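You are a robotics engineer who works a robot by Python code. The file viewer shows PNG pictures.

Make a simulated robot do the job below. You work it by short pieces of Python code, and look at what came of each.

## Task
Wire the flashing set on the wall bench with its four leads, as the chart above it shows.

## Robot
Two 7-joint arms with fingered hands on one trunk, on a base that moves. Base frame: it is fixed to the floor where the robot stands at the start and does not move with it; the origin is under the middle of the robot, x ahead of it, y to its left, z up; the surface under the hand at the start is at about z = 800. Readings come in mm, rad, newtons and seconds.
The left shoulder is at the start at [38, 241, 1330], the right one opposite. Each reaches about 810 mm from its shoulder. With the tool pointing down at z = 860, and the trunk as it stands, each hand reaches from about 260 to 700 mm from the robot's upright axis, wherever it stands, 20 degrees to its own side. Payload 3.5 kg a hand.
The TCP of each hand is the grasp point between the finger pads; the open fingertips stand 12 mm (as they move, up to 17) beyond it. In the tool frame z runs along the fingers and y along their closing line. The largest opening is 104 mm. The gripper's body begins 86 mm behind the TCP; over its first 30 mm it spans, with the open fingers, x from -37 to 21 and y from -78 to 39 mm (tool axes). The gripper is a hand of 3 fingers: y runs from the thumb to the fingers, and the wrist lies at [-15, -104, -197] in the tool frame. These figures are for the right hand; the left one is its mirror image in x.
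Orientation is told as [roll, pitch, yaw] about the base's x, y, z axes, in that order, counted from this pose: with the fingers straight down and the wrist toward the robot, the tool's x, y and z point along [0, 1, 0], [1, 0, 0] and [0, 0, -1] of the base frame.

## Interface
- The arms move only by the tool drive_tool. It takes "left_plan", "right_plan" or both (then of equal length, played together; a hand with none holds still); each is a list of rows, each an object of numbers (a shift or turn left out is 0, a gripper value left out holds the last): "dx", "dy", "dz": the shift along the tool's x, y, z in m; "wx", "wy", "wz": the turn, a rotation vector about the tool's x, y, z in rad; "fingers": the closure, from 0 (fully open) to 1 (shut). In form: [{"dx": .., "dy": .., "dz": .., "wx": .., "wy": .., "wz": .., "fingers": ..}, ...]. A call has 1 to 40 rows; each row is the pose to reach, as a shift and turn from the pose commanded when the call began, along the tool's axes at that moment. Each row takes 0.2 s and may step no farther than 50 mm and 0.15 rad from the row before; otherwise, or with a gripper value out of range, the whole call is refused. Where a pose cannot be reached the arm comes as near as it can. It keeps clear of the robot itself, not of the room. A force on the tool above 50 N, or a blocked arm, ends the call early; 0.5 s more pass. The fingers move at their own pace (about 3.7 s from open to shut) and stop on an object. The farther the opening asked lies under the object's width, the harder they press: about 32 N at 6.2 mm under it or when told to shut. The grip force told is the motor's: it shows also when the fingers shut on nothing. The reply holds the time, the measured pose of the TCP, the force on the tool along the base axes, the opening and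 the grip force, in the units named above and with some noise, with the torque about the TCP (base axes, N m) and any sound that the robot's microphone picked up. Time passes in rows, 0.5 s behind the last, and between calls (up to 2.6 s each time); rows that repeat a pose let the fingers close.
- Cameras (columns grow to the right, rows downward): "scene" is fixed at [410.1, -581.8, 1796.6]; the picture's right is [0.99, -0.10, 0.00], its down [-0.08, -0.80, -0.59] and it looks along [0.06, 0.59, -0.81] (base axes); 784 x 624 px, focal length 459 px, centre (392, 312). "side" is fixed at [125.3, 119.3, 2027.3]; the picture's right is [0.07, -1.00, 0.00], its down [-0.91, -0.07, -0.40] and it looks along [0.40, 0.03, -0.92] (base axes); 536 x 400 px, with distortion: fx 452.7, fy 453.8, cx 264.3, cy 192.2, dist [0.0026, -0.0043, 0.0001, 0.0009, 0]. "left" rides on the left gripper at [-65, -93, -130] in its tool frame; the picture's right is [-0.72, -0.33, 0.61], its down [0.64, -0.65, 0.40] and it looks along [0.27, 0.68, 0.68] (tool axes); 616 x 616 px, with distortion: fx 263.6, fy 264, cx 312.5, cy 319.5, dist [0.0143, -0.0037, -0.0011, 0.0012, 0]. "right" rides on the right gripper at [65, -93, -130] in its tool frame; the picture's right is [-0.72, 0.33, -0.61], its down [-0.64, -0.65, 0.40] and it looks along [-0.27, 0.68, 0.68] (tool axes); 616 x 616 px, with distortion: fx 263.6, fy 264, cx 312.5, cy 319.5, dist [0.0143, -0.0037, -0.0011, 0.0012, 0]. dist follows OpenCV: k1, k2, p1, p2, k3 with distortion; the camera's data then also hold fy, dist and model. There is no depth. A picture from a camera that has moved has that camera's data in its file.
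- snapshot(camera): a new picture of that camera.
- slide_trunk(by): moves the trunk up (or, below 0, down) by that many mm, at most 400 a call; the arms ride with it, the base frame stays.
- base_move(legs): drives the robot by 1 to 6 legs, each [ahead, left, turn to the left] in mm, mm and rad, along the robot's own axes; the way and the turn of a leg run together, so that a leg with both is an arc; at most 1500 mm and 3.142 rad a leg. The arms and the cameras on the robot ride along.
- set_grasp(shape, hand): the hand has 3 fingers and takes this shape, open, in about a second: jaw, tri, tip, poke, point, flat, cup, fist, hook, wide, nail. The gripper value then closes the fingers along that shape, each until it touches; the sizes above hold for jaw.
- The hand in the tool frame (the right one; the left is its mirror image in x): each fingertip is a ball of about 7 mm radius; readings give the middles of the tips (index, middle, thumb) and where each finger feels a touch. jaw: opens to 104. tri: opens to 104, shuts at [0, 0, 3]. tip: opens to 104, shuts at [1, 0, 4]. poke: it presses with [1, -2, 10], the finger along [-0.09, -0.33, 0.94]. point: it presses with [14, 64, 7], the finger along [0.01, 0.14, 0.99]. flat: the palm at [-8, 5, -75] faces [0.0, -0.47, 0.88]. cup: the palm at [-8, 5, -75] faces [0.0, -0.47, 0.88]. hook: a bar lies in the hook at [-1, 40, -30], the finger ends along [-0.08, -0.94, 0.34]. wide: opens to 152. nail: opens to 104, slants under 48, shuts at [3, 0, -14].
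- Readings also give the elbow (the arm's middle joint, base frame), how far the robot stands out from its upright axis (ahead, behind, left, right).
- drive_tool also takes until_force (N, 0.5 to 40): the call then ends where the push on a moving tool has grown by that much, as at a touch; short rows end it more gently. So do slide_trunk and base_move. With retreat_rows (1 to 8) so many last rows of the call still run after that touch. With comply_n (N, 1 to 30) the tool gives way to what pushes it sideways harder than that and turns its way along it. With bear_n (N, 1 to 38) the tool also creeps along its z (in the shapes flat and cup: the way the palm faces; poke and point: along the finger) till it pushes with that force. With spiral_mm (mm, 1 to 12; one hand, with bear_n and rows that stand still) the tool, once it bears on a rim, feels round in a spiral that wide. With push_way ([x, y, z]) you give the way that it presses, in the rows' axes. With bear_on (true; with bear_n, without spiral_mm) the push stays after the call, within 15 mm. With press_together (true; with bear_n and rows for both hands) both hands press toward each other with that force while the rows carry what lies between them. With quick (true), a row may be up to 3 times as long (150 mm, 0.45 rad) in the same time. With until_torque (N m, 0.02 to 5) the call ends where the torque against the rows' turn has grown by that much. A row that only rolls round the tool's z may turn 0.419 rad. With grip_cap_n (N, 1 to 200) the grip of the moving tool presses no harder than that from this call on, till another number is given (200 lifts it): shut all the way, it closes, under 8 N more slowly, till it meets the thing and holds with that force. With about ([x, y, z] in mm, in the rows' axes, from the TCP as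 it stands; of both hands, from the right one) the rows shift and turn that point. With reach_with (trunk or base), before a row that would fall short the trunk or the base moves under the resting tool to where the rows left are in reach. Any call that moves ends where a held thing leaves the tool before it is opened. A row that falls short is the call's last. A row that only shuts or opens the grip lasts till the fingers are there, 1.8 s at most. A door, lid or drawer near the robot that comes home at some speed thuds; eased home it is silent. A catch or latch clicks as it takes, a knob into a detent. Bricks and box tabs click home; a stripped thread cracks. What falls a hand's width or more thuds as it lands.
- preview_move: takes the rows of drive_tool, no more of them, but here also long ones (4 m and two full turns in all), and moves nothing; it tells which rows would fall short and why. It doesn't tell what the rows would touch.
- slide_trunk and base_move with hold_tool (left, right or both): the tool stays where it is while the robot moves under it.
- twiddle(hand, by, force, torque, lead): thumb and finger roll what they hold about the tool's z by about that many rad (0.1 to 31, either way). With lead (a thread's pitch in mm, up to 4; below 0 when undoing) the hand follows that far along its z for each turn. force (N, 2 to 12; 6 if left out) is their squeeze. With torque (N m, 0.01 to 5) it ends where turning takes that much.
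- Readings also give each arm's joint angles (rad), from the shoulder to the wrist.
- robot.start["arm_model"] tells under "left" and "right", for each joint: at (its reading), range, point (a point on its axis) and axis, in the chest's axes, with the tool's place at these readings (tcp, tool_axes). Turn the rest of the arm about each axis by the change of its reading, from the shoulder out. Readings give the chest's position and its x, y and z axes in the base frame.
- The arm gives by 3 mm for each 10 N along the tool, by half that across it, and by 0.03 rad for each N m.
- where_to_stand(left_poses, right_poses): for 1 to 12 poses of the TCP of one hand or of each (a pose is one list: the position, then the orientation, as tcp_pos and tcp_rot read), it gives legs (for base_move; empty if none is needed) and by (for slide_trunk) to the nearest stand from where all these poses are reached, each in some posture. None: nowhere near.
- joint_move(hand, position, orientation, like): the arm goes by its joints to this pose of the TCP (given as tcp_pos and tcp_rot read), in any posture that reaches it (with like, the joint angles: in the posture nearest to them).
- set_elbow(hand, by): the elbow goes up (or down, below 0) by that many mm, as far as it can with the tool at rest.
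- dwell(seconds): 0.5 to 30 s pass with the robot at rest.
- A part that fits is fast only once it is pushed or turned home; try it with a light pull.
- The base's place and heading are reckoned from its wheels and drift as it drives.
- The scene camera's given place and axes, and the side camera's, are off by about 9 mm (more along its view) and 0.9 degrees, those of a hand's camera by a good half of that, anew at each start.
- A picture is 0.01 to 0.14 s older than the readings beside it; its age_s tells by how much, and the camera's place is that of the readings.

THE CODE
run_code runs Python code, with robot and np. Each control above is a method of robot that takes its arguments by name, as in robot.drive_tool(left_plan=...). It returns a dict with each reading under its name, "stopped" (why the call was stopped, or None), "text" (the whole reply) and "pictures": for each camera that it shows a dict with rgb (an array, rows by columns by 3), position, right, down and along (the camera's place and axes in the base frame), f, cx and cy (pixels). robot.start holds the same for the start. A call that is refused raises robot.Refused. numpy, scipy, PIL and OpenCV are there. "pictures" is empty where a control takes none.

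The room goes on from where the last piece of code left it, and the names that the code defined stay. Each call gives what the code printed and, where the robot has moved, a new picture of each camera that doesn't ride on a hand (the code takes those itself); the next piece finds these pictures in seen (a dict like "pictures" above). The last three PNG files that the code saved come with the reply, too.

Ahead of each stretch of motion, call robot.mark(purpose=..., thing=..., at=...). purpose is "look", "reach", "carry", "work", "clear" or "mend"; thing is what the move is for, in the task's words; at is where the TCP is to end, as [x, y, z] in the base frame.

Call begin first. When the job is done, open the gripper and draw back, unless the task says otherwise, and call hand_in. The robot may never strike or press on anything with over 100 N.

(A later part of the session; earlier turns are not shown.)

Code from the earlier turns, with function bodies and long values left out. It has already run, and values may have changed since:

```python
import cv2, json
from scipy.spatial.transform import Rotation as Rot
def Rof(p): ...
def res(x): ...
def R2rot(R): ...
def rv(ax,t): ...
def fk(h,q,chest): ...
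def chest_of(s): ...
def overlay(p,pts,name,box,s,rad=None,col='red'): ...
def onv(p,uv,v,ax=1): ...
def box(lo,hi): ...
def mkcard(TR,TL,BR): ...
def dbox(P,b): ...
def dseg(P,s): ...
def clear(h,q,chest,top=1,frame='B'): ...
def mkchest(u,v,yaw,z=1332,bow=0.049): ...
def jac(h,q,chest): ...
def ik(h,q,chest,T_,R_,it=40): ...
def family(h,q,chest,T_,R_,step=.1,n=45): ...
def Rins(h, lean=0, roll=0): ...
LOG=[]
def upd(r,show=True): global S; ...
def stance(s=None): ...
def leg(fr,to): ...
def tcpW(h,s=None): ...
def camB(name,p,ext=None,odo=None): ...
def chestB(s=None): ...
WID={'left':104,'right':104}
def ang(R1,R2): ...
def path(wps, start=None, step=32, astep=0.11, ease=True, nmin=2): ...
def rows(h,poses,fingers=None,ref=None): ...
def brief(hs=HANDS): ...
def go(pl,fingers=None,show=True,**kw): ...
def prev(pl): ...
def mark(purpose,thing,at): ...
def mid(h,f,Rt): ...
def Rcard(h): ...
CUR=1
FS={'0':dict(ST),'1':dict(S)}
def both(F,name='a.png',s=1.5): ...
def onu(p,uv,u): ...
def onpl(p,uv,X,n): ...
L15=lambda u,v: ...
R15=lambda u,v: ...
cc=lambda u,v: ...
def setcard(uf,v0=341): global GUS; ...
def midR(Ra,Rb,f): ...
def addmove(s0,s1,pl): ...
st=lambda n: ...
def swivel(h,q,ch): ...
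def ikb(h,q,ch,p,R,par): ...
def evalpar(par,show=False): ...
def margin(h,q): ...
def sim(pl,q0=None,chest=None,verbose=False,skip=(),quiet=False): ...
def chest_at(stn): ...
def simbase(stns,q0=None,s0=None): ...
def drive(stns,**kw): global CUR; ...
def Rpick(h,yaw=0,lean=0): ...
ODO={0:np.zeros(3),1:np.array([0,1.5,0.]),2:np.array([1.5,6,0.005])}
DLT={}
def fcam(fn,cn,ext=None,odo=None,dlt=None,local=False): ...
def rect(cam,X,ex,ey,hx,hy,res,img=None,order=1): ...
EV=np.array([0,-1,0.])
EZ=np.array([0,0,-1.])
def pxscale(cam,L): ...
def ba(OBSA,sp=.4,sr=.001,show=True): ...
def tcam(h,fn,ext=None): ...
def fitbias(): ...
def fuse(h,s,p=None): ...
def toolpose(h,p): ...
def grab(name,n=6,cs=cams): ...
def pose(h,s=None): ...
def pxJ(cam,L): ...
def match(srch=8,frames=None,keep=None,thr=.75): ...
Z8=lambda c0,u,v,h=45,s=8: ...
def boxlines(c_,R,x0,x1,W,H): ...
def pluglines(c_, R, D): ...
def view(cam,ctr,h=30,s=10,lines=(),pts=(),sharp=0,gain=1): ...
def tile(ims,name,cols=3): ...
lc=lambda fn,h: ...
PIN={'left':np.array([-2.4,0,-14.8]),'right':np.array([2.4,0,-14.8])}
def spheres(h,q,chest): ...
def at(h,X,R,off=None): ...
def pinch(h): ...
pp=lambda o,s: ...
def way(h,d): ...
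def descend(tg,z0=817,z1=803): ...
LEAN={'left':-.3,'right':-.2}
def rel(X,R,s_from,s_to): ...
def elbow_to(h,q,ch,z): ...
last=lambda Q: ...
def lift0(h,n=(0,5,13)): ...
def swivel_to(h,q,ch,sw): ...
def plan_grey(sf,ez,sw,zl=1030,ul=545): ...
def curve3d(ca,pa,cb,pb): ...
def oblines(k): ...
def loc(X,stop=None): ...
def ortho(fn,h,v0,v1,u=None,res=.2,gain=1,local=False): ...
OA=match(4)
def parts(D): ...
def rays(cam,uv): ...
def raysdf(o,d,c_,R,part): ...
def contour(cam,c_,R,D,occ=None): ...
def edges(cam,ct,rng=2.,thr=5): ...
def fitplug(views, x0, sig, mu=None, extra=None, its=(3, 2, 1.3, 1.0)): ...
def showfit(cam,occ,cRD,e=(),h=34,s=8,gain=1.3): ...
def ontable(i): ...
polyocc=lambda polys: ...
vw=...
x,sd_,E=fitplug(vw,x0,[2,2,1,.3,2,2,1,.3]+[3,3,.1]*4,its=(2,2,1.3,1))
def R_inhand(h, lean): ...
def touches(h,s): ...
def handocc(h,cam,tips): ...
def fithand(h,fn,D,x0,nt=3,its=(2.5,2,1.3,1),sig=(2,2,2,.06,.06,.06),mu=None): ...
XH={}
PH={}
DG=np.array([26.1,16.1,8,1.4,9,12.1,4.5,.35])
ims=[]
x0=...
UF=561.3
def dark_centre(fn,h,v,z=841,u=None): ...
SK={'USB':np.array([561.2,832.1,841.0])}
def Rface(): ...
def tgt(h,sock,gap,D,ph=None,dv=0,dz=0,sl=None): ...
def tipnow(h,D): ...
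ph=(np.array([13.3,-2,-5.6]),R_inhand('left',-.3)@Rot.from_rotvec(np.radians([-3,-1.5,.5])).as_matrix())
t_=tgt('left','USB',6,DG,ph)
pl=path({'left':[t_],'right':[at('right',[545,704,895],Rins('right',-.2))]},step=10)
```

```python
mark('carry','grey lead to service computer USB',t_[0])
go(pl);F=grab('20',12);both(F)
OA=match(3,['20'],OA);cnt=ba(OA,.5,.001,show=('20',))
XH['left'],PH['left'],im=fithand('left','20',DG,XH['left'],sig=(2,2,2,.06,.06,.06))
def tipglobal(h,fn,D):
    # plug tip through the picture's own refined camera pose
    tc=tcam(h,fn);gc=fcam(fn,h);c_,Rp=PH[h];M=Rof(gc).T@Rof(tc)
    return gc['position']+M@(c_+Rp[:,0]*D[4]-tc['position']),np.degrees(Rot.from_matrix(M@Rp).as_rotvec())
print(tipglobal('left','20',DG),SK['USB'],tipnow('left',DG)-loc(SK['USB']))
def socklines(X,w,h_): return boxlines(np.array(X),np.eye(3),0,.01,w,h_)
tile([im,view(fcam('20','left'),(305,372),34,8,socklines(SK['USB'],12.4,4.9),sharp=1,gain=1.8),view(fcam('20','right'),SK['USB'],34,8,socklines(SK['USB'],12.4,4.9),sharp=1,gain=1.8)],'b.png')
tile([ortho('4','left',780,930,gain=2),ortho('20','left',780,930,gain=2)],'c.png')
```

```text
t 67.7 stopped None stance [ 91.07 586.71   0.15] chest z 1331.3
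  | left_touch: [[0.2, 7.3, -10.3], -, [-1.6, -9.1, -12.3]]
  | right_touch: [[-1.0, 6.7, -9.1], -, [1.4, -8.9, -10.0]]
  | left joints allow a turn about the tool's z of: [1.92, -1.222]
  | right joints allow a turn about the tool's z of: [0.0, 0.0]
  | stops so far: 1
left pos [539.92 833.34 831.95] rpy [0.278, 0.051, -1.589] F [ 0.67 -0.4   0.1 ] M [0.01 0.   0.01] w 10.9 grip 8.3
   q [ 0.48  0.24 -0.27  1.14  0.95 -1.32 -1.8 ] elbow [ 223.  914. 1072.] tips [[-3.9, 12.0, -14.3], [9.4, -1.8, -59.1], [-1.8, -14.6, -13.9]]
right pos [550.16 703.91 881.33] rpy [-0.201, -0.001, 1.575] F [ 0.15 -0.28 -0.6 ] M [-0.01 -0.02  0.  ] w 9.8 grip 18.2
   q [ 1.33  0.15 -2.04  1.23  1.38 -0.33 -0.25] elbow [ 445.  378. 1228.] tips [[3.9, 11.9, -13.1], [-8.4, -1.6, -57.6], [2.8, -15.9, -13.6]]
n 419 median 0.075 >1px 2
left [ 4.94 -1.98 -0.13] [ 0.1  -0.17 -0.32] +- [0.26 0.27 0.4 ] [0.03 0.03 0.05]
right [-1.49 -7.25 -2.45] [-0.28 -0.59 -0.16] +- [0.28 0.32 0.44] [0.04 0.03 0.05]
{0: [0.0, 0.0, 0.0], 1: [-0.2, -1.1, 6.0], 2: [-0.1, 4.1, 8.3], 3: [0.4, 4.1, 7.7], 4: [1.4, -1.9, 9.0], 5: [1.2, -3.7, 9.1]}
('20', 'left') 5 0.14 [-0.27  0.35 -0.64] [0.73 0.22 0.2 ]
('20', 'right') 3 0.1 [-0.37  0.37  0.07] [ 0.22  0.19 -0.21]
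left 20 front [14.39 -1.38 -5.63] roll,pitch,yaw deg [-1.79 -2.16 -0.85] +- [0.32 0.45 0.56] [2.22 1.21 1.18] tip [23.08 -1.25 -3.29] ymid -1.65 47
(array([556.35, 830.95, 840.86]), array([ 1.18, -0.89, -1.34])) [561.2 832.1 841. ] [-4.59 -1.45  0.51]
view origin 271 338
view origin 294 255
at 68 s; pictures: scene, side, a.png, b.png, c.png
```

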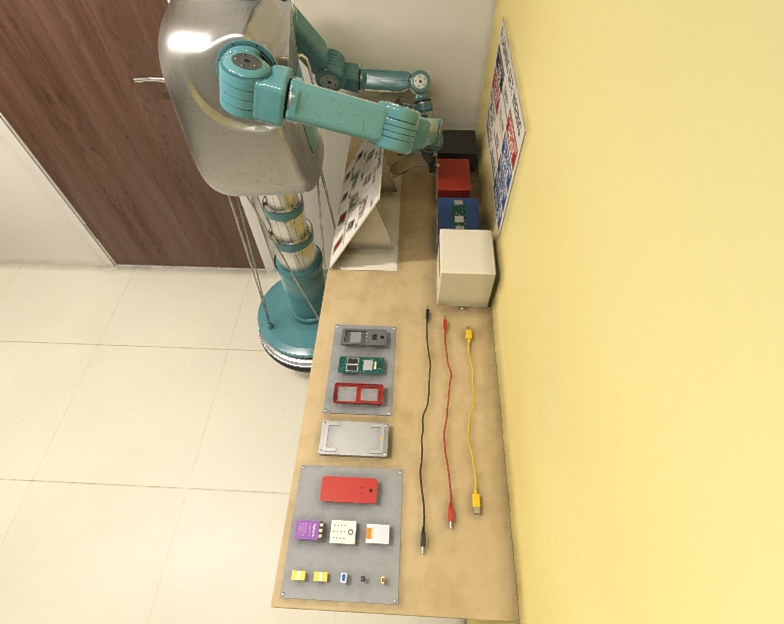

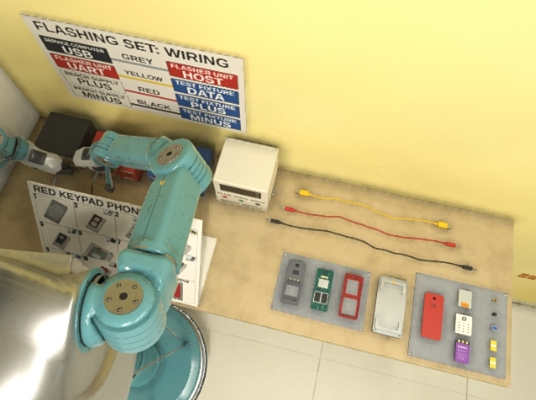

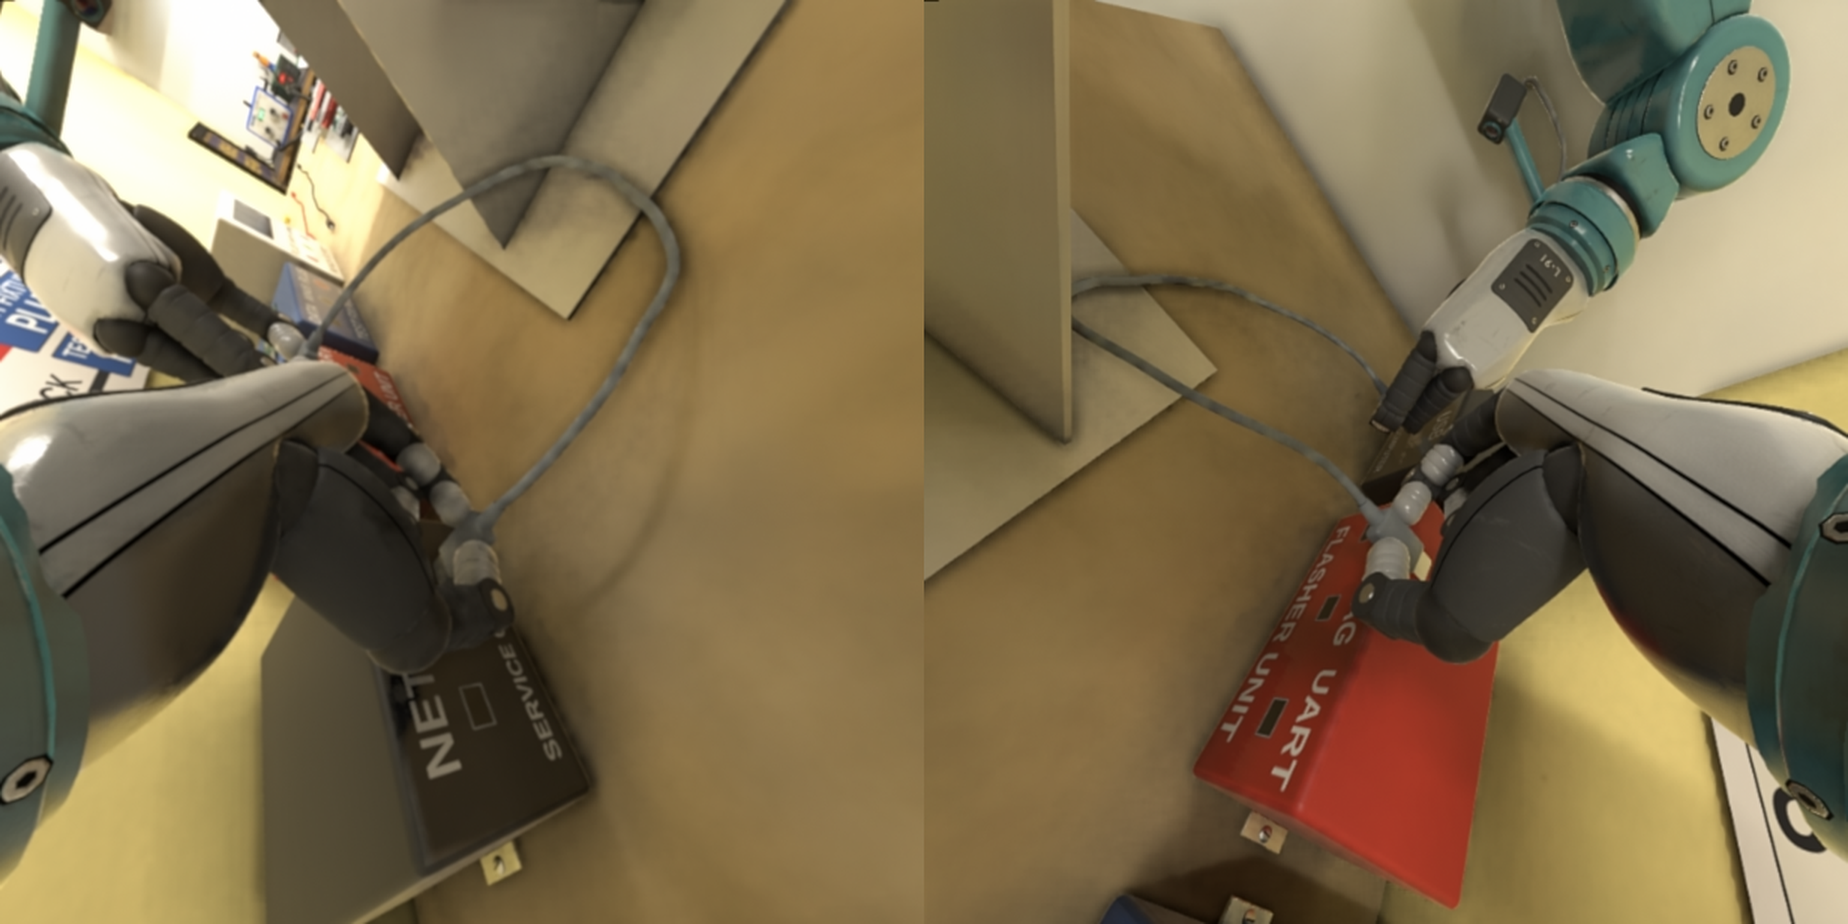

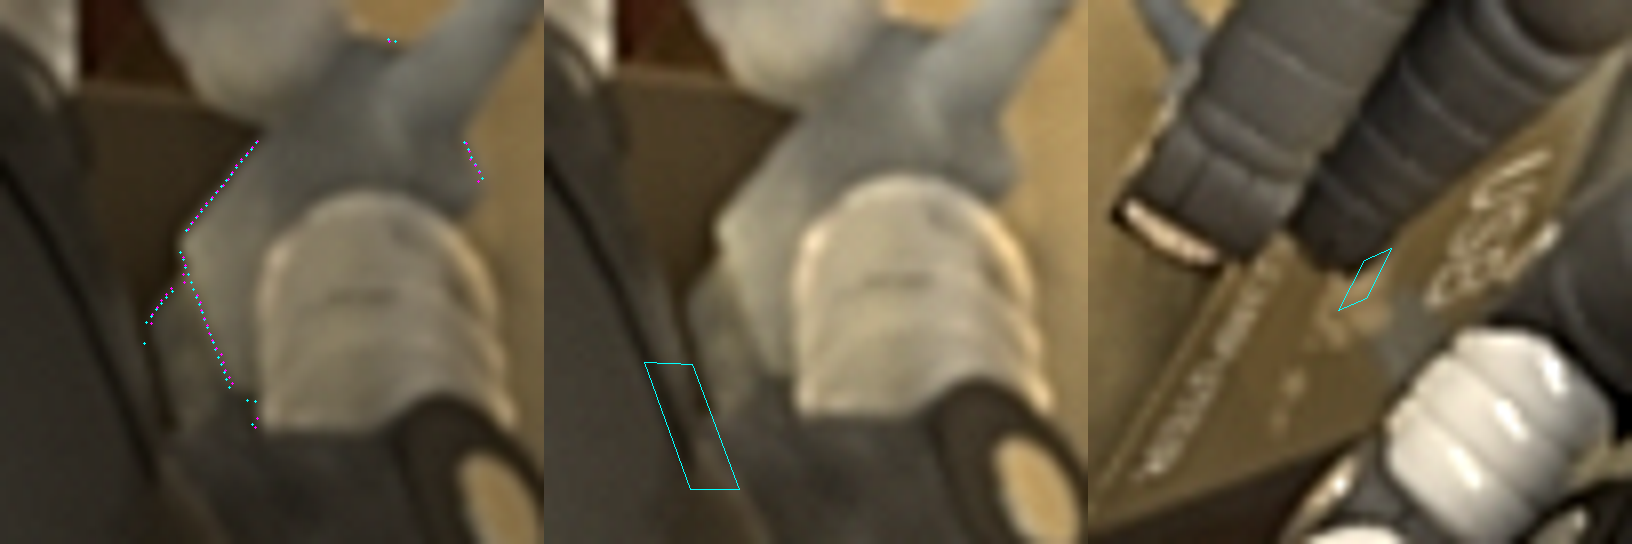

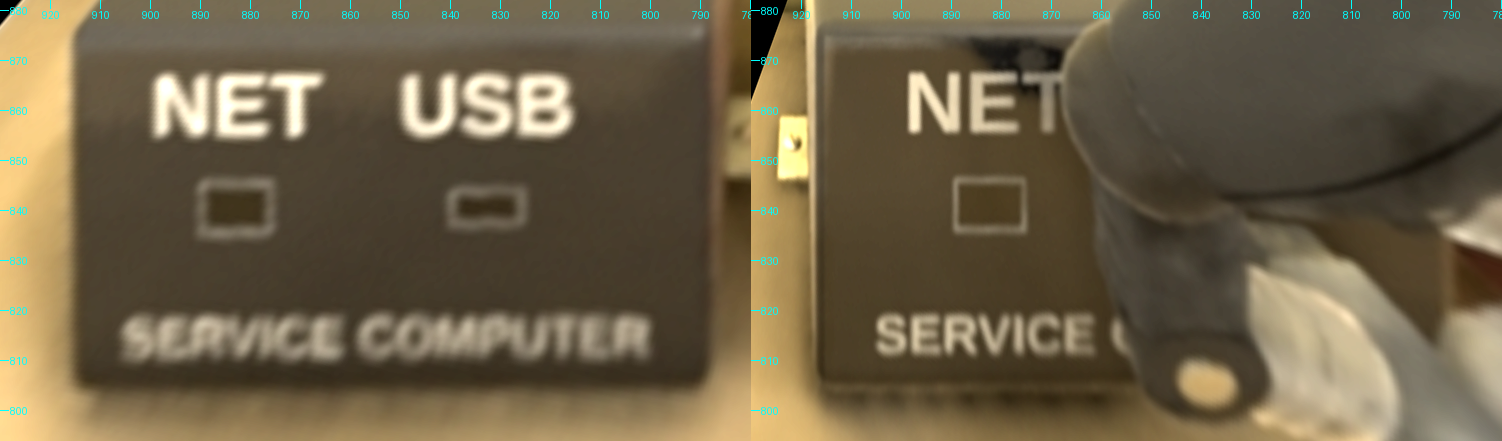

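```python
def push(h,dv,dz,dist,uf=6,step=1.3,dR=None):
    T,R=pose(h);Rf=Rface();T0=T+Rf@[0,dv,dz]
    if dR is not None:
        c_,Rp=PH[h];R2=Rot.from_rotvec(np.radians(dR)).as_matrix()@R;T0=T0+R@c_-R2@c_;R=R2
    ps=[(T0+Rf@[d,0,0],R) for d in np.linspace(0.5,dist,int(dist/step)+1)]
    go({h:ps},until_force=uf)
mark('work','grey lead to service computer USB',pose('left')[0]+[15,1,0])
push('left',.9,.1,18,5)
print(tipnow('left',DG)-loc(SK['USB']))
def check(h,fn,sock,D,fit=True,gain=1.8):
    global OA
    F=grab(fn,12);OA=match(3,[fn],OA)
    import io,contextlib
    with contextlib.redirect_stdout(io.StringIO()): ba(OA,.5,.001,show=False)
    print('matches',sum(1 for k in OA if k[1:]==(fn,h)),'dlt',DLT.get((fn,h)),'odo',ODO[CUR]*[1,1,1000])
    x_,p_,im=fithand(h,fn,D,XH[h],nt=2,sig=(2,2,2,.06,.06,.06))
    if fit: XH[h],PH[h]=x_,p_
    tp,an=tipglobal(h,fn,D);print('tip - socket',tp-SK[sock],'angles',an,'by readings',tipnow(h,D)-loc(SK[sock]))
    ct=(305,372) if h=='left' else (322,370)
    tile([im,view(fcam(fn,h),ct,34,8,socklines(SK[sock],D[5]+.3,D[6]+.3)+socklines(SK[sock],D[1],D[2]),sharp=1,gain=gain),view(fcam(fn,h),ct,136,2,gain=gain*.8)],'a.png')
    return tp-SK[sock],an
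check('left','21','USB',DG);
```

```text
t 70.6 stopped stopped in row 12 (left hand): the force on the tool changed by as much as was asked; the commanded pose now lies on the row's line, as far along as the tool got stance [ 91.07 586.71   0.15] chest z 1331.3
  | left_touch: [[-1.8, 7.3, -8.6], -, [-1.4, -9.3, -9.6]]
  | right_touch: [[-0.1, 7.0, -9.4], -, [0.9, -9.0, -10.5]]
  | left joints allow a turn about the tool's z of: [1.745, -1.222]
  | stops so far: 1
  | stopped in row 12 (left hand): the force on the tool changed by as much as was asked; the commanded pose now lies on the row's line, as far along as the tool got
left pos [549.3  833.93 831.  ] rpy [0.279, 0.052, -1.588] F [-1.39  0.48 -0.1 ] M [-0.   -0.04  0.  ] w 10.8 grip 17.8
   q [ 0.52  0.23 -0.28  1.07  0.96 -1.31 -1.82] elbow [ 237.  914. 1078.] tips [[-3.7, 12.6, -14.0], [9.4, -1.8, -59.1], [-3.6, -15.5, -15.2]]
[ 4.78 -0.87 -0.43]
matches 5 dlt [-0.15  0.55 -0.08 -0.   -0.    0.  ] odo [ 1.29 -3.56  9.62]
left 21 front [13.52 -0.54 -4.9 ] roll,pitch,yaw deg [-1.39 -2.13 -1.29] +- [0.33 0.52 0.61] [2.3  2.02 1.39] tip [22.21 -0.34 -2.56] ymid -0.96 43
tip - socket [ 3.78 -0.98 -1.49] angles [ 1.52 -0.92 -1.72] by readings [ 3.92 -1.59 -1.42]
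view origin 271 338
view origin 169 236
at 71 s; pictures: scene, side, a.png
```

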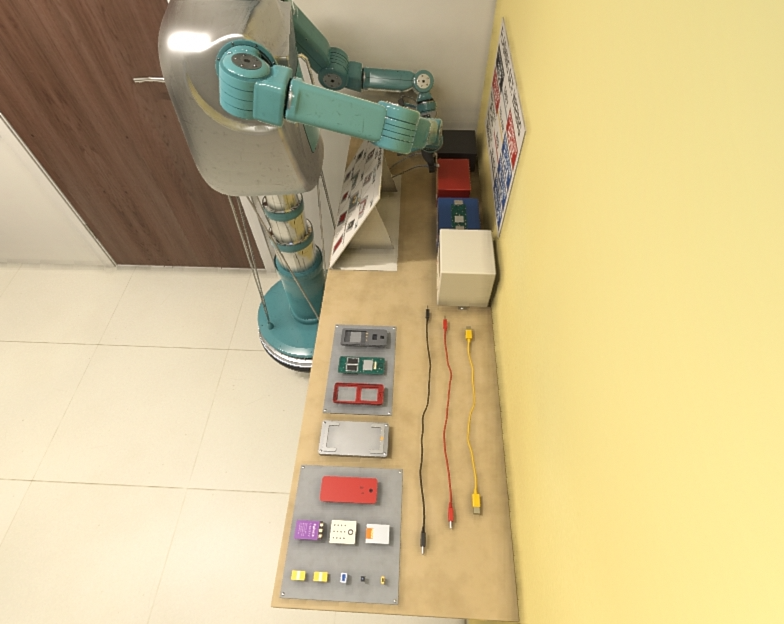

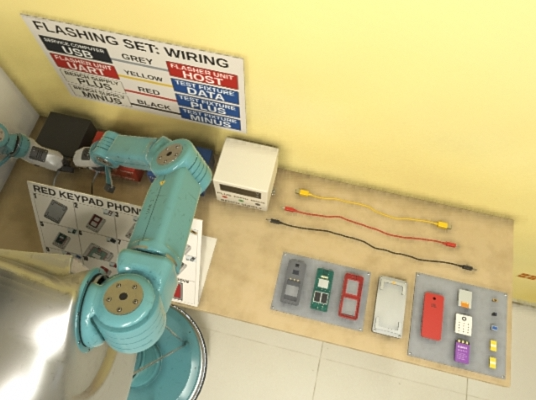

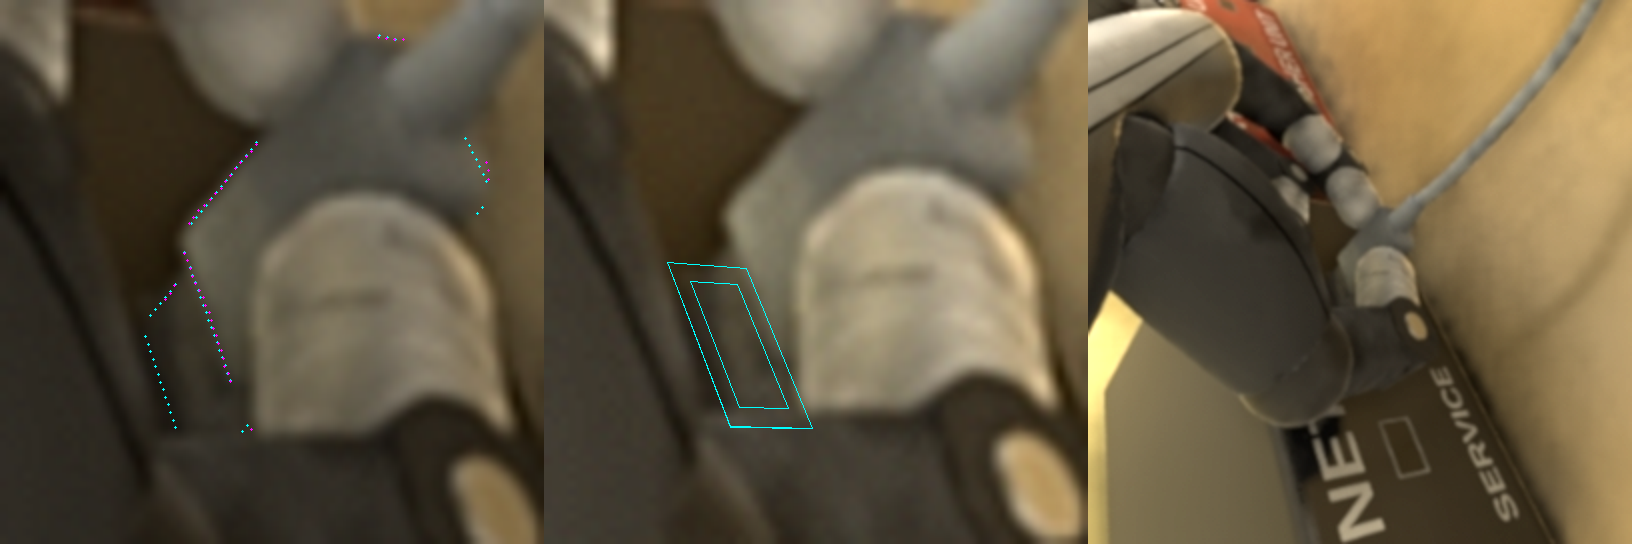

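```python
push('left',0,.3,11,14,step=1.1)
print(tipnow('left',DG)-loc(SK['USB']))
check('left','22','USB',DG);
```

```text
t 73.2 stopped None stance [ 91.07 586.71   0.15] chest z 1331.5
  | left_touch: [[-0.9, 7.5, -10.1], [19.0, 23.8, -28.9], [-2.8, -8.8, -11.8]]
  | right_touch: [[0.5, 6.7, -8.2], -, [0.6, -9.0, -10.1]]
  | left joints allow a turn about the tool's z of: [0.873, -1.222]
  | stops so far: 1
left pos [556.94 833.63 831.97] rpy [0.272, 0.051, -1.592] F [-10.99  -0.96  -0.3 ] M [ 0.02 -0.13 -0.03] w 11.1 grip 18.1
   q [ 0.56  0.21 -0.28  1.01  0.96 -1.31 -1.84] elbow [ 247.  911. 1084.] tips [[-3.0, 11.9, -13.8], [9.4, -1.8, -59.1], [-5.1, -14.8, -15.4]]
[11.61 -1.97 -0.59]
matches 7 dlt [-0.43 -0.02 -0.17 -0.    0.    0.  ] odo [ 1.41 -3.51  9.81]
left 22 front [13.33 -1.14 -4.96] roll,pitch,yaw deg [-0.02  0.2   0.69] +- [0.58 0.77 0.76] [2.92 1.69 2.32] tip [21.92 -1.24 -2.27] ymid -0.94 48
tip - socket [11.01 -0.88 -1.08] angles [2.92 1.76 0.09] by readings [11.43 -0.98 -0.9 ]
view origin 271 338
view origin 169 236
at 73 s; pictures: scene, side, a.png
```

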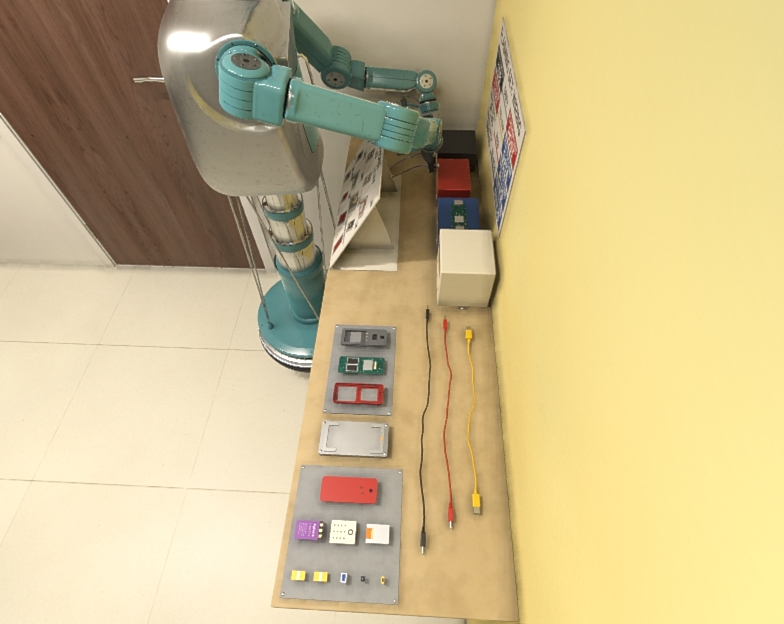

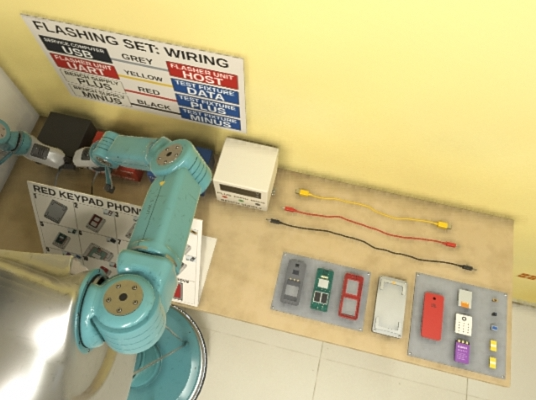

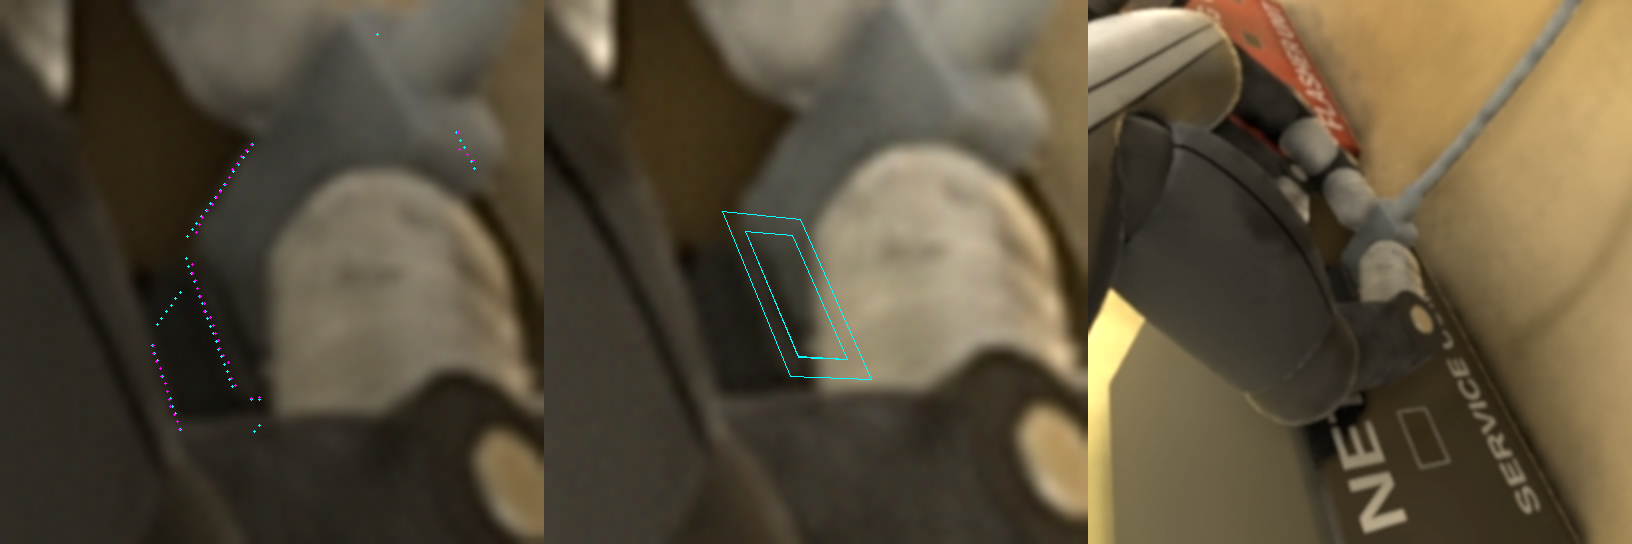

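```python
def pull(h,d,n=4):
    T,R=pose(h);Rf=Rface();ps=[(T-Rf@[x_,0,0],R) for x_ in list(np.linspace(d/n,d,n))+[d,d]]
    go({h:ps});print('moved',pose(h)[0]-T)
pull('left',5.0)
check('left','23','USB',DG);
```

```text
t 74.4 stopped None stance [ 91.07 586.71   0.15] chest z 1330.2
  | left_mean force: [-3.76, 1.15, 0.73]
  | left_touch: [[-0.4, 6.5, -8.9], [18.4, 24.3, -29.4], [-1.9, -9.0, -9.0]]
  | right_mean force: [0.26, -0.24, -0.31]
  | right_touch: [[1.3, 6.9, -9.2], -, [1.5, -9.3, -10.2]]
  | left joints allow a turn about the tool's z of: [1.047, -1.222]
  | heard: snap
  | stops so far: 1
left pos [556.26 834.57 831.4 ] rpy [0.278, 0.051, -1.59] F [-3.75  0.61  0.9 ] M [ 0.01 -0.08  0.02] w 10.6 grip 17.9
   q [ 0.55  0.22 -0.28  1.03  0.96 -1.31 -1.84] elbow [ 243.  912. 1080.] tips [[-3.0, 11.9, -13.8], [9.4, -1.8, -59.1], [-3.5, -14.8, -15.0]]
moved [-0.68  0.94 -0.57]
matches 6 dlt [-0.31 -0.47  0.37 -0.    0.    0.  ] odo [ 1.5  -3.46  9.96]
left 23 front [13.03 -1.03 -4.92] roll,pitch,yaw deg [0.1  0.15 0.16] +- [0.71 0.72 0.87] [3.18 2.72 2.23] tip [21.62 -1.06 -2.23] ymid -1.0 30
tip - socket [10.12 -0.46 -1.12] angles [ 3.02  1.43 -0.28] by readings [10.42 -0.11 -1.48]
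view origin 271 338
view origin 169 236
at 74 s; pictures: scene, side, a.png
```

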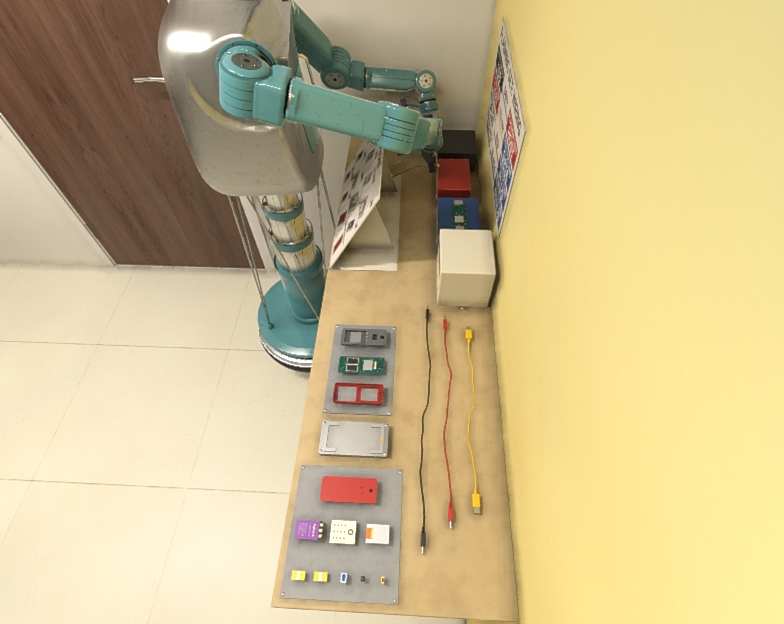

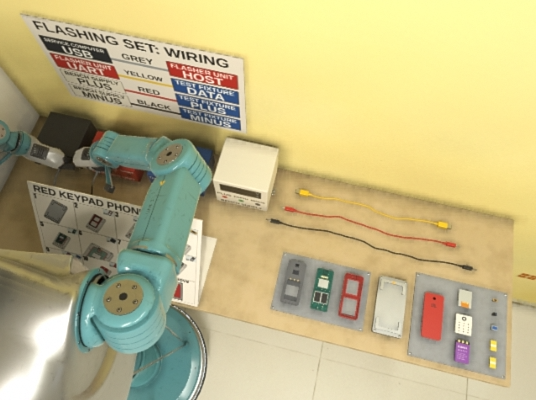

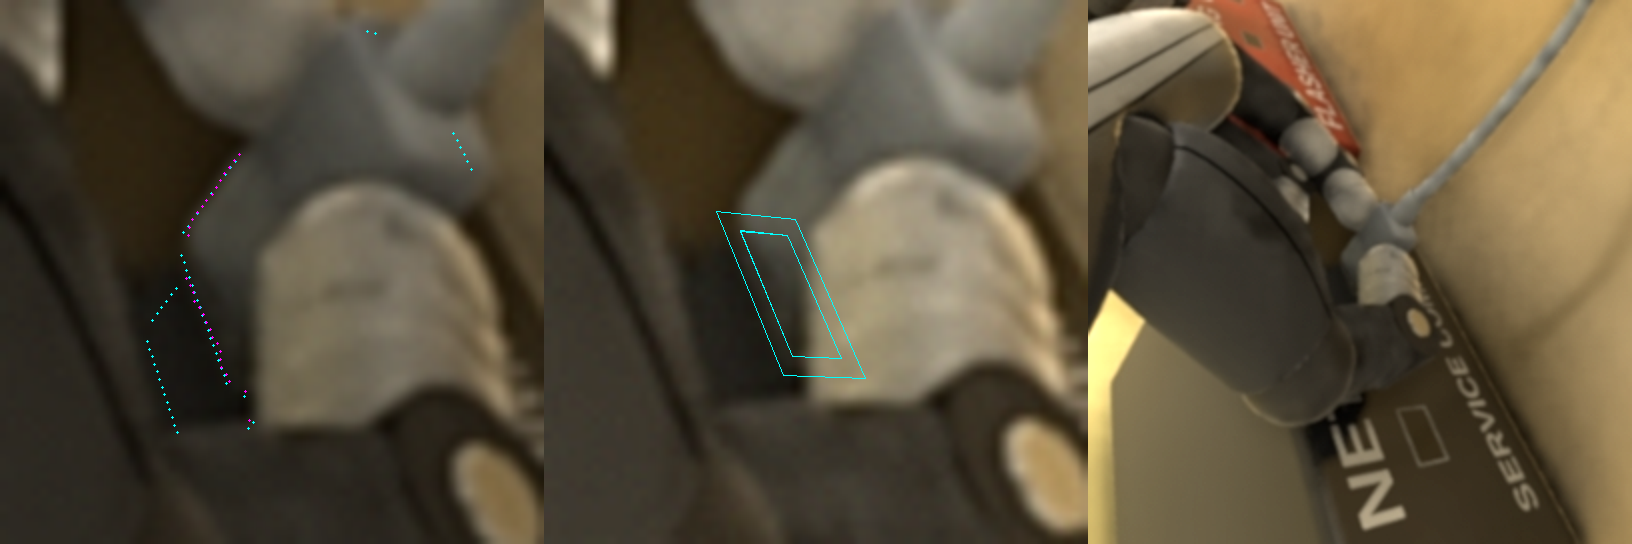

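```python
pull('left',4.5,3)
check('left','24','USB',DG);
```

```text
t 75.9 stopped None stance [ 91.07 586.71   0.15] chest z 1330.1
  | left_mean force: [2.85, 0.5, -0.4]
  | left_touch: [[-1.3, 7.1, -9.0], -, [-0.2, -9.0, -9.9]]
  | right_mean force: [-0.1, -0.13, 0.11]
  | right_touch: [[1.1, 8.2, -8.6], -, [1.2, -9.2, -9.5]]
  | left joints allow a turn about the tool's z of: [1.571, -1.222]
  | stops so far: 1
left pos [553.26 834.78 832.57] rpy [0.278, 0.05, -1.588] F [3.66 1.2  0.5 ] M [-0.05  0.02  0.03] w 10.1 grip 18.0
   q [ 0.54  0.23 -0.28  1.05  0.96 -1.31 -1.83] elbow [ 241.  912. 1079.] tips [[-5.0, 12.3, -13.3], [9.4, -1.8, -59.1], [-1.7, -15.2, -14.2]]
moved [-3.    0.22  1.17]
matches 6 dlt [-0.02 -0.01 -0.24  0.    0.    0.  ] odo [ 1.56 -3.44 10.06]
left 24 front [13.47 -1.11 -4.83] roll,pitch,yaw deg [-0.73 -0.97  0.17] +- [0.43 0.59 0.7 ] [2.79 1.7  1.64] tip [22.11 -1.14 -2.31] ymid -1.07 33
tip - socket [ 7.85  0.31 -0.33] angles [ 2.17  0.27 -0.2 ] by readings [ 7.87  0.23 -0.08]
view origin 271 338
view origin 169 236
at 76 s; pictures: scene, side, a.png
```

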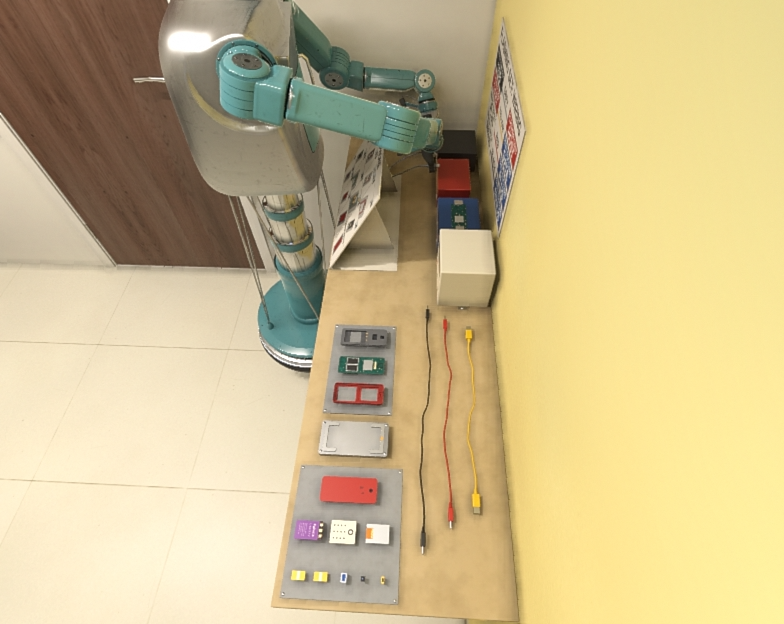

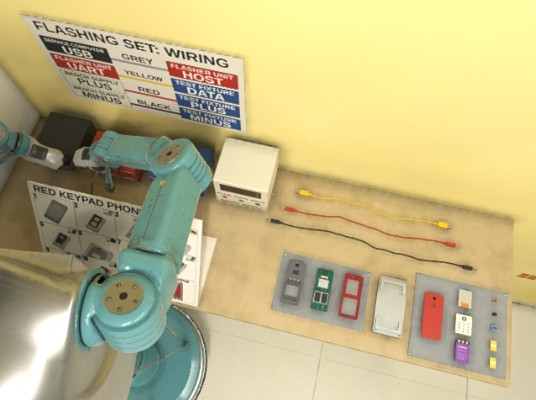

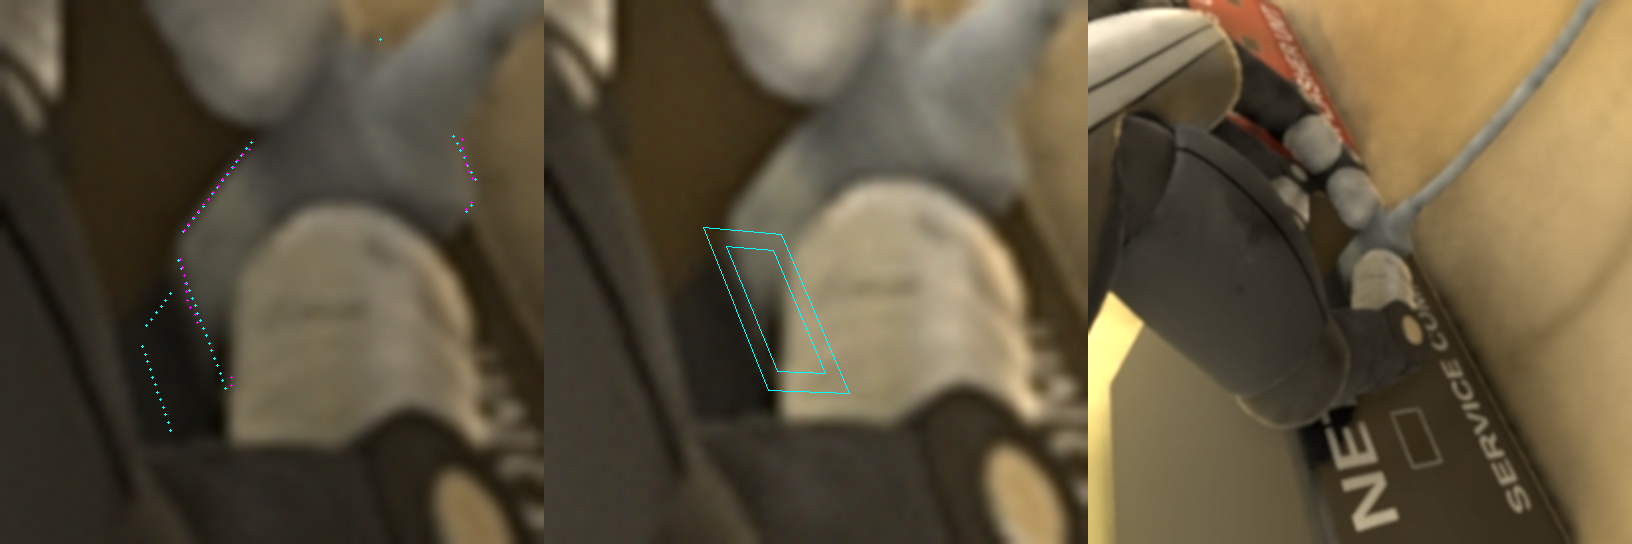

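```python
def sockcentre(fn,h,v,hw=6.5,hh=4.5,z=841,u=None):
    cam=fcam(fn,h);u=UF if u is None else u;im=rect(cam,[u,v,z],EV,EZ,hw+7,hh+6,.1,order=3).astype(np.float32)
    # centre of point symmetry
    t=im[30:-30,30:-30][::-1,::-1].copy();cc_=cv2.matchTemplate(im,t,cv2.TM_CCOEFF_NORMED);iy,ix=np.unravel_index(cc_.argmax(),cc_.shape)
    return np.array([u,v-(ix-30)*.05,z-(iy-30)*.05,cc_.max()])
for fn in ('18','19','20','24'): print(fn,[sockcentre(fn,'right',v) for v in (633,683,733)])
print([sockcentre('2','left',v) for v in (683,733)],[sockcentre('4','left',v) for v in (733,833,883)],[sockcentre(fn,'left',882.5) for fn in ('19','20','24')])
XH['right'],PH['right'],im=fithand('right','24',DG,XH['right'],sig=(2,2,2,.06,.06,.06));_,_,im2=fithand('right','20',DG,XH['right'],sig=(2,2,2,.06,.06,.06));tile([im,im2],'a.png')
```

```text
18 [array([561.3 , 632.55, 840.95,   0.93]), array([561.3 , 682.6 , 840.3 ,   0.74]), array([561.3 , 732.9 , 840.1 ,   0.78])]
19 [array([561.3 , 632.25, 841.25,   0.89]), array([561.3 , 682.4 , 841.15,   0.95]), array([561.3 , 732.65, 840.8 ,   0.87])]
20 [array([561.3 , 632.25, 841.6 ,   0.95]), array([561.3 , 682.25, 841.45,   0.87]), array([561.3 , 731.5 , 839.85,  -0.41])]
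24 [array([561.3 , 632.35, 841.4 ,   0.96]), array([561.3 , 682.2 , 841.35,   0.74]), array([561.3 , 731.5 , 839.8 ,  -0.42])]
[array([561.3 , 682.75, 841.15,   0.88]), array([561.3 , 732.45, 841.  ,   0.93])] [array([561.3 , 733.95, 840.75,   0.36]), array([561.3 , 832.85, 840.65,   0.96]), array([561.3 , 883.  , 840.5 ,   0.98])] [array([561.3 , 882.45, 840.75,   0.96]), array([561.3 , 882.45, 840.9 ,   0.94]), array([561.3 , 882.3 , 840.4 ,   0.93])]
right 24 front [-12.97  -0.98  -6.32] roll,pitch,yaw deg [ 3.22 -1.06  0.24] +- [0.25 0.34 0.4 ] [1.58 0.66 0.74] tip [-21.82  -0.94  -4.7 ] ymid -1.21 63
right 20 front [-12.98  -1.01  -6.34] roll,pitch,yaw deg [ 3.54 -1.    0.32] +- [0.26 0.35 0.41] [1.59 0.69 0.77] tip [-21.83  -0.96  -4.7 ] ymid -1.27 62
at 76 s; pictures: a.png
```

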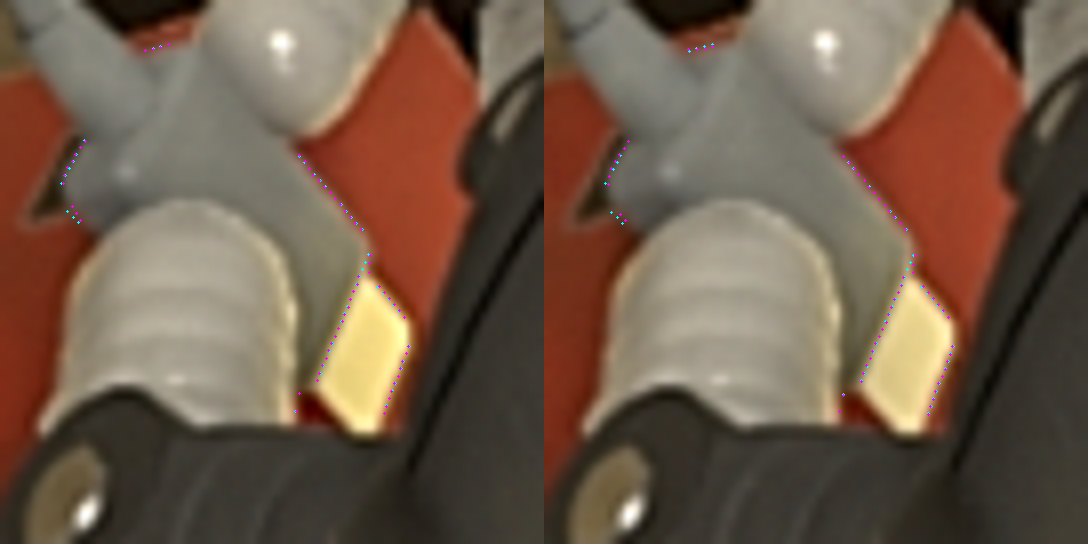

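```python
SK.update(HOST=np.array([561.3,732.5,841.1]),UART=np.array([561.3,632.3,841.3]))
ph=(PH['right'][0],R_inhand('right',-.2)@Rot.from_rotvec(np.radians([2,0,0])).as_matrix())
t_=tgt('right','HOST',5,DG,ph);print(R2rot(t_[1]))
T,R=pose('left');WID['left']=25
Pl=pinch('left')
pl=path({'left':[at('left',Pl+[-10,0,22],R),at('left',[530,825,930],Rins('left',-.33)),at('left',[530,815,985],rv([0,0,1],.25)@Rins('left',-.4))],'right':[pose('right'),(pose('right')[0]+[-8,12,-15],t_[1]),t_]},step=16)
Q=sim(pl)
for q in Q['left'][::2]: print(fk('left',q,chestB())[2][3].round(),margin('left',q),end=' ')
print()
R2=Rot.from_rotvec(np.radians([0,-3,3])).as_matrix()@t_[1]
sim({'right':[t_,at('right',t_[0]+t_[1]@PIN['right']+[20,0,0],R2)]},last(Q));prev(pl)
```

```text
[-0.2   0.03  1.56]
left 11 rows, unreached 0 margin (0.54, 6, 6) dq 0.1 end q [ 0.35  0.27 -0.18  1.8   0.82 -1.45 -1.26] elbow [ 191.  922. 1059.] [(7.3, 'lwall', 'elbow', 6), (9.2, 'blk', 'mid', 0), (34.3, 'red', 'fing', 0), (43.9, 'table', 'tip', 0)]
right 11 rows, unreached 0 margin (0.37, 2, 10) dq 0.07 end q [ 1.19 -0.03 -2.04  0.95  1.47 -0.33 -0.38] elbow [ 421.  429. 1192.] [(16.5, 'red', 'mid2', 9), (35.1, 'blk', 'fing', 10), (39.7, 'table', 'tip', 10), (40.6, 'card', 'cam', 5)]
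arm-arm 21
[ 236.  915. 1079.] (0.64, 2) [ 223.  923. 1074.] (0.62, 6) [ 213.  928. 1071.] (0.57, 6) [ 206.  930. 1068.] (0.54, 6) [ 194.  925. 1062.] (0.56, 6) [ 191.  922. 1059.] (0.56, 6) 
right 2 rows, unreached 0 margin (0.35, 2, 1) dq 0.28 end q [ 1.16 -0.05 -1.98  0.85  1.61 -0.35 -0.66] elbow [ 416.  434. 1186.] [(-1.3, 'red', 'mid', 1), (21.3, 'blk', 'fing', 1), (39.7, 'table', 'tip', 0), (40.6, 'card', 'fore', 0)]
arm-arm 51
every row is in reach
left fingertips at the last pose, as now bent (base frame): [[652.0, 707.0, 982.0], [645.0, 721.0, 1029.0], [652.0, 734.0, 984.0]]
right fingertips at the last pose, as now bent (base frame): [[645.0, 654.0, 844.0], [647.0, 641.0, 891.0], [641.0, 627.0, 846.0]]
at 76 s; pictures: scene, side
```

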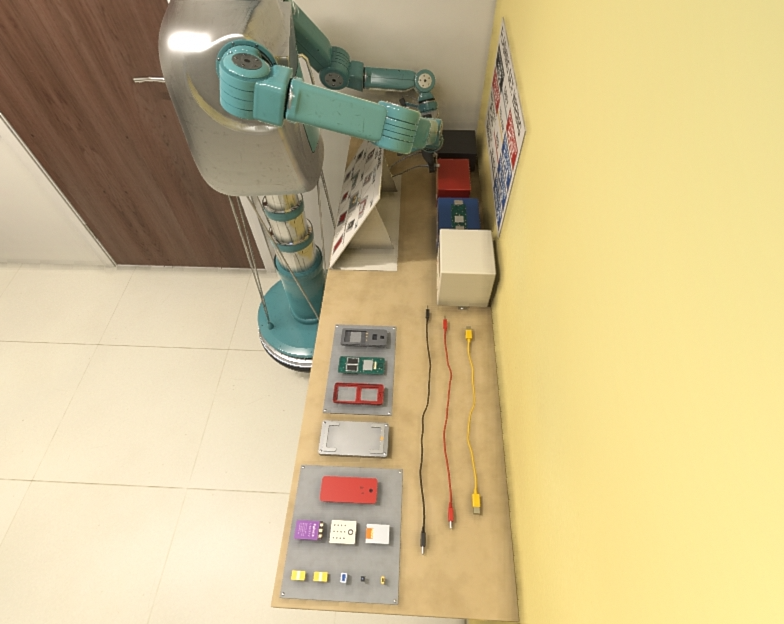

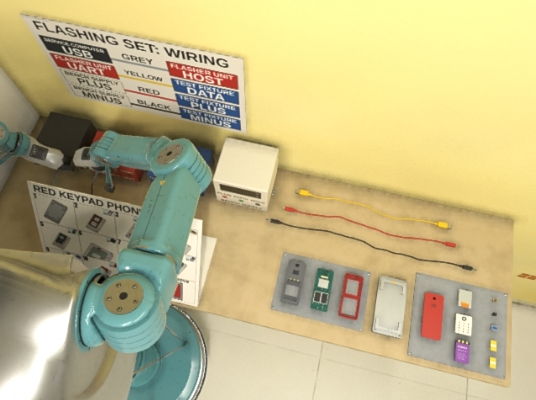

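```python
pl=path({'left':[at('left',Pl+[-8,0,22],Rins('left',-.28,.1)),at('left',[550,836,925],Rins('left',-.28,.25)),at('left',[565,838,975],Rins('left',-.3,.35))],'right':[pose('right'),(pose('right')[0]+[-8,10,-12],t_[1]),t_]},step=16)
Q=sim(pl)
for q in Q['left'][::2]: print(fk('left',q,chestB())[2][3].round(),margin('left',q),end=' ')
prev(pl)
```

```text
left 11 rows, unreached 0 margin (0.38, 6, 10) dq 0.09 end q [ 0.65  0.27 -0.41  1.49  0.71 -1.63 -1.42] elbow [ 264.  926. 1101.] [(9.0, 'blk', 'mid', 0), (10.6, 'lwall', 'elbow', 8), (33.8, 'red', 'fing', 0), (43.6, 'table', 'tip', 0)]
right 11 rows, unreached 0 margin (0.37, 2, 10) dq 0.07 end q [ 1.19 -0.03 -2.04  0.95  1.47 -0.33 -0.38] elbow [ 421.  429. 1193.] [(16.5, 'red', 'mid2', 9), (35.1, 'blk', 'fing', 10), (39.3, 'card', 'cam', 5), (39.7, 'table', 'tip', 10)]
arm-arm 20
[ 236.  915. 1078.] (0.64, 2) [ 226.  921. 1075.] (0.63, 6) [ 233.  924. 1080.] (0.55, 6) [ 244.  925. 1087.] (0.48, 6) [ 257.  926. 1096.] (0.41, 6) [ 264.  926. 1101.] (0.38, 6) every row is in reach
left fingertips at the last pose, as now bent (base frame): [[688.0, 726.0, 968.0], [686.0, 723.0, 1018.0], [694.0, 750.0, 979.0]]
right fingertips at the last pose, as now bent (base frame): [[645.0, 654.0, 844.0], [647.0, 641.0, 891.0], [641.0, 627.0, 846.0]]
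at 76 s; pictures: scene, side
```

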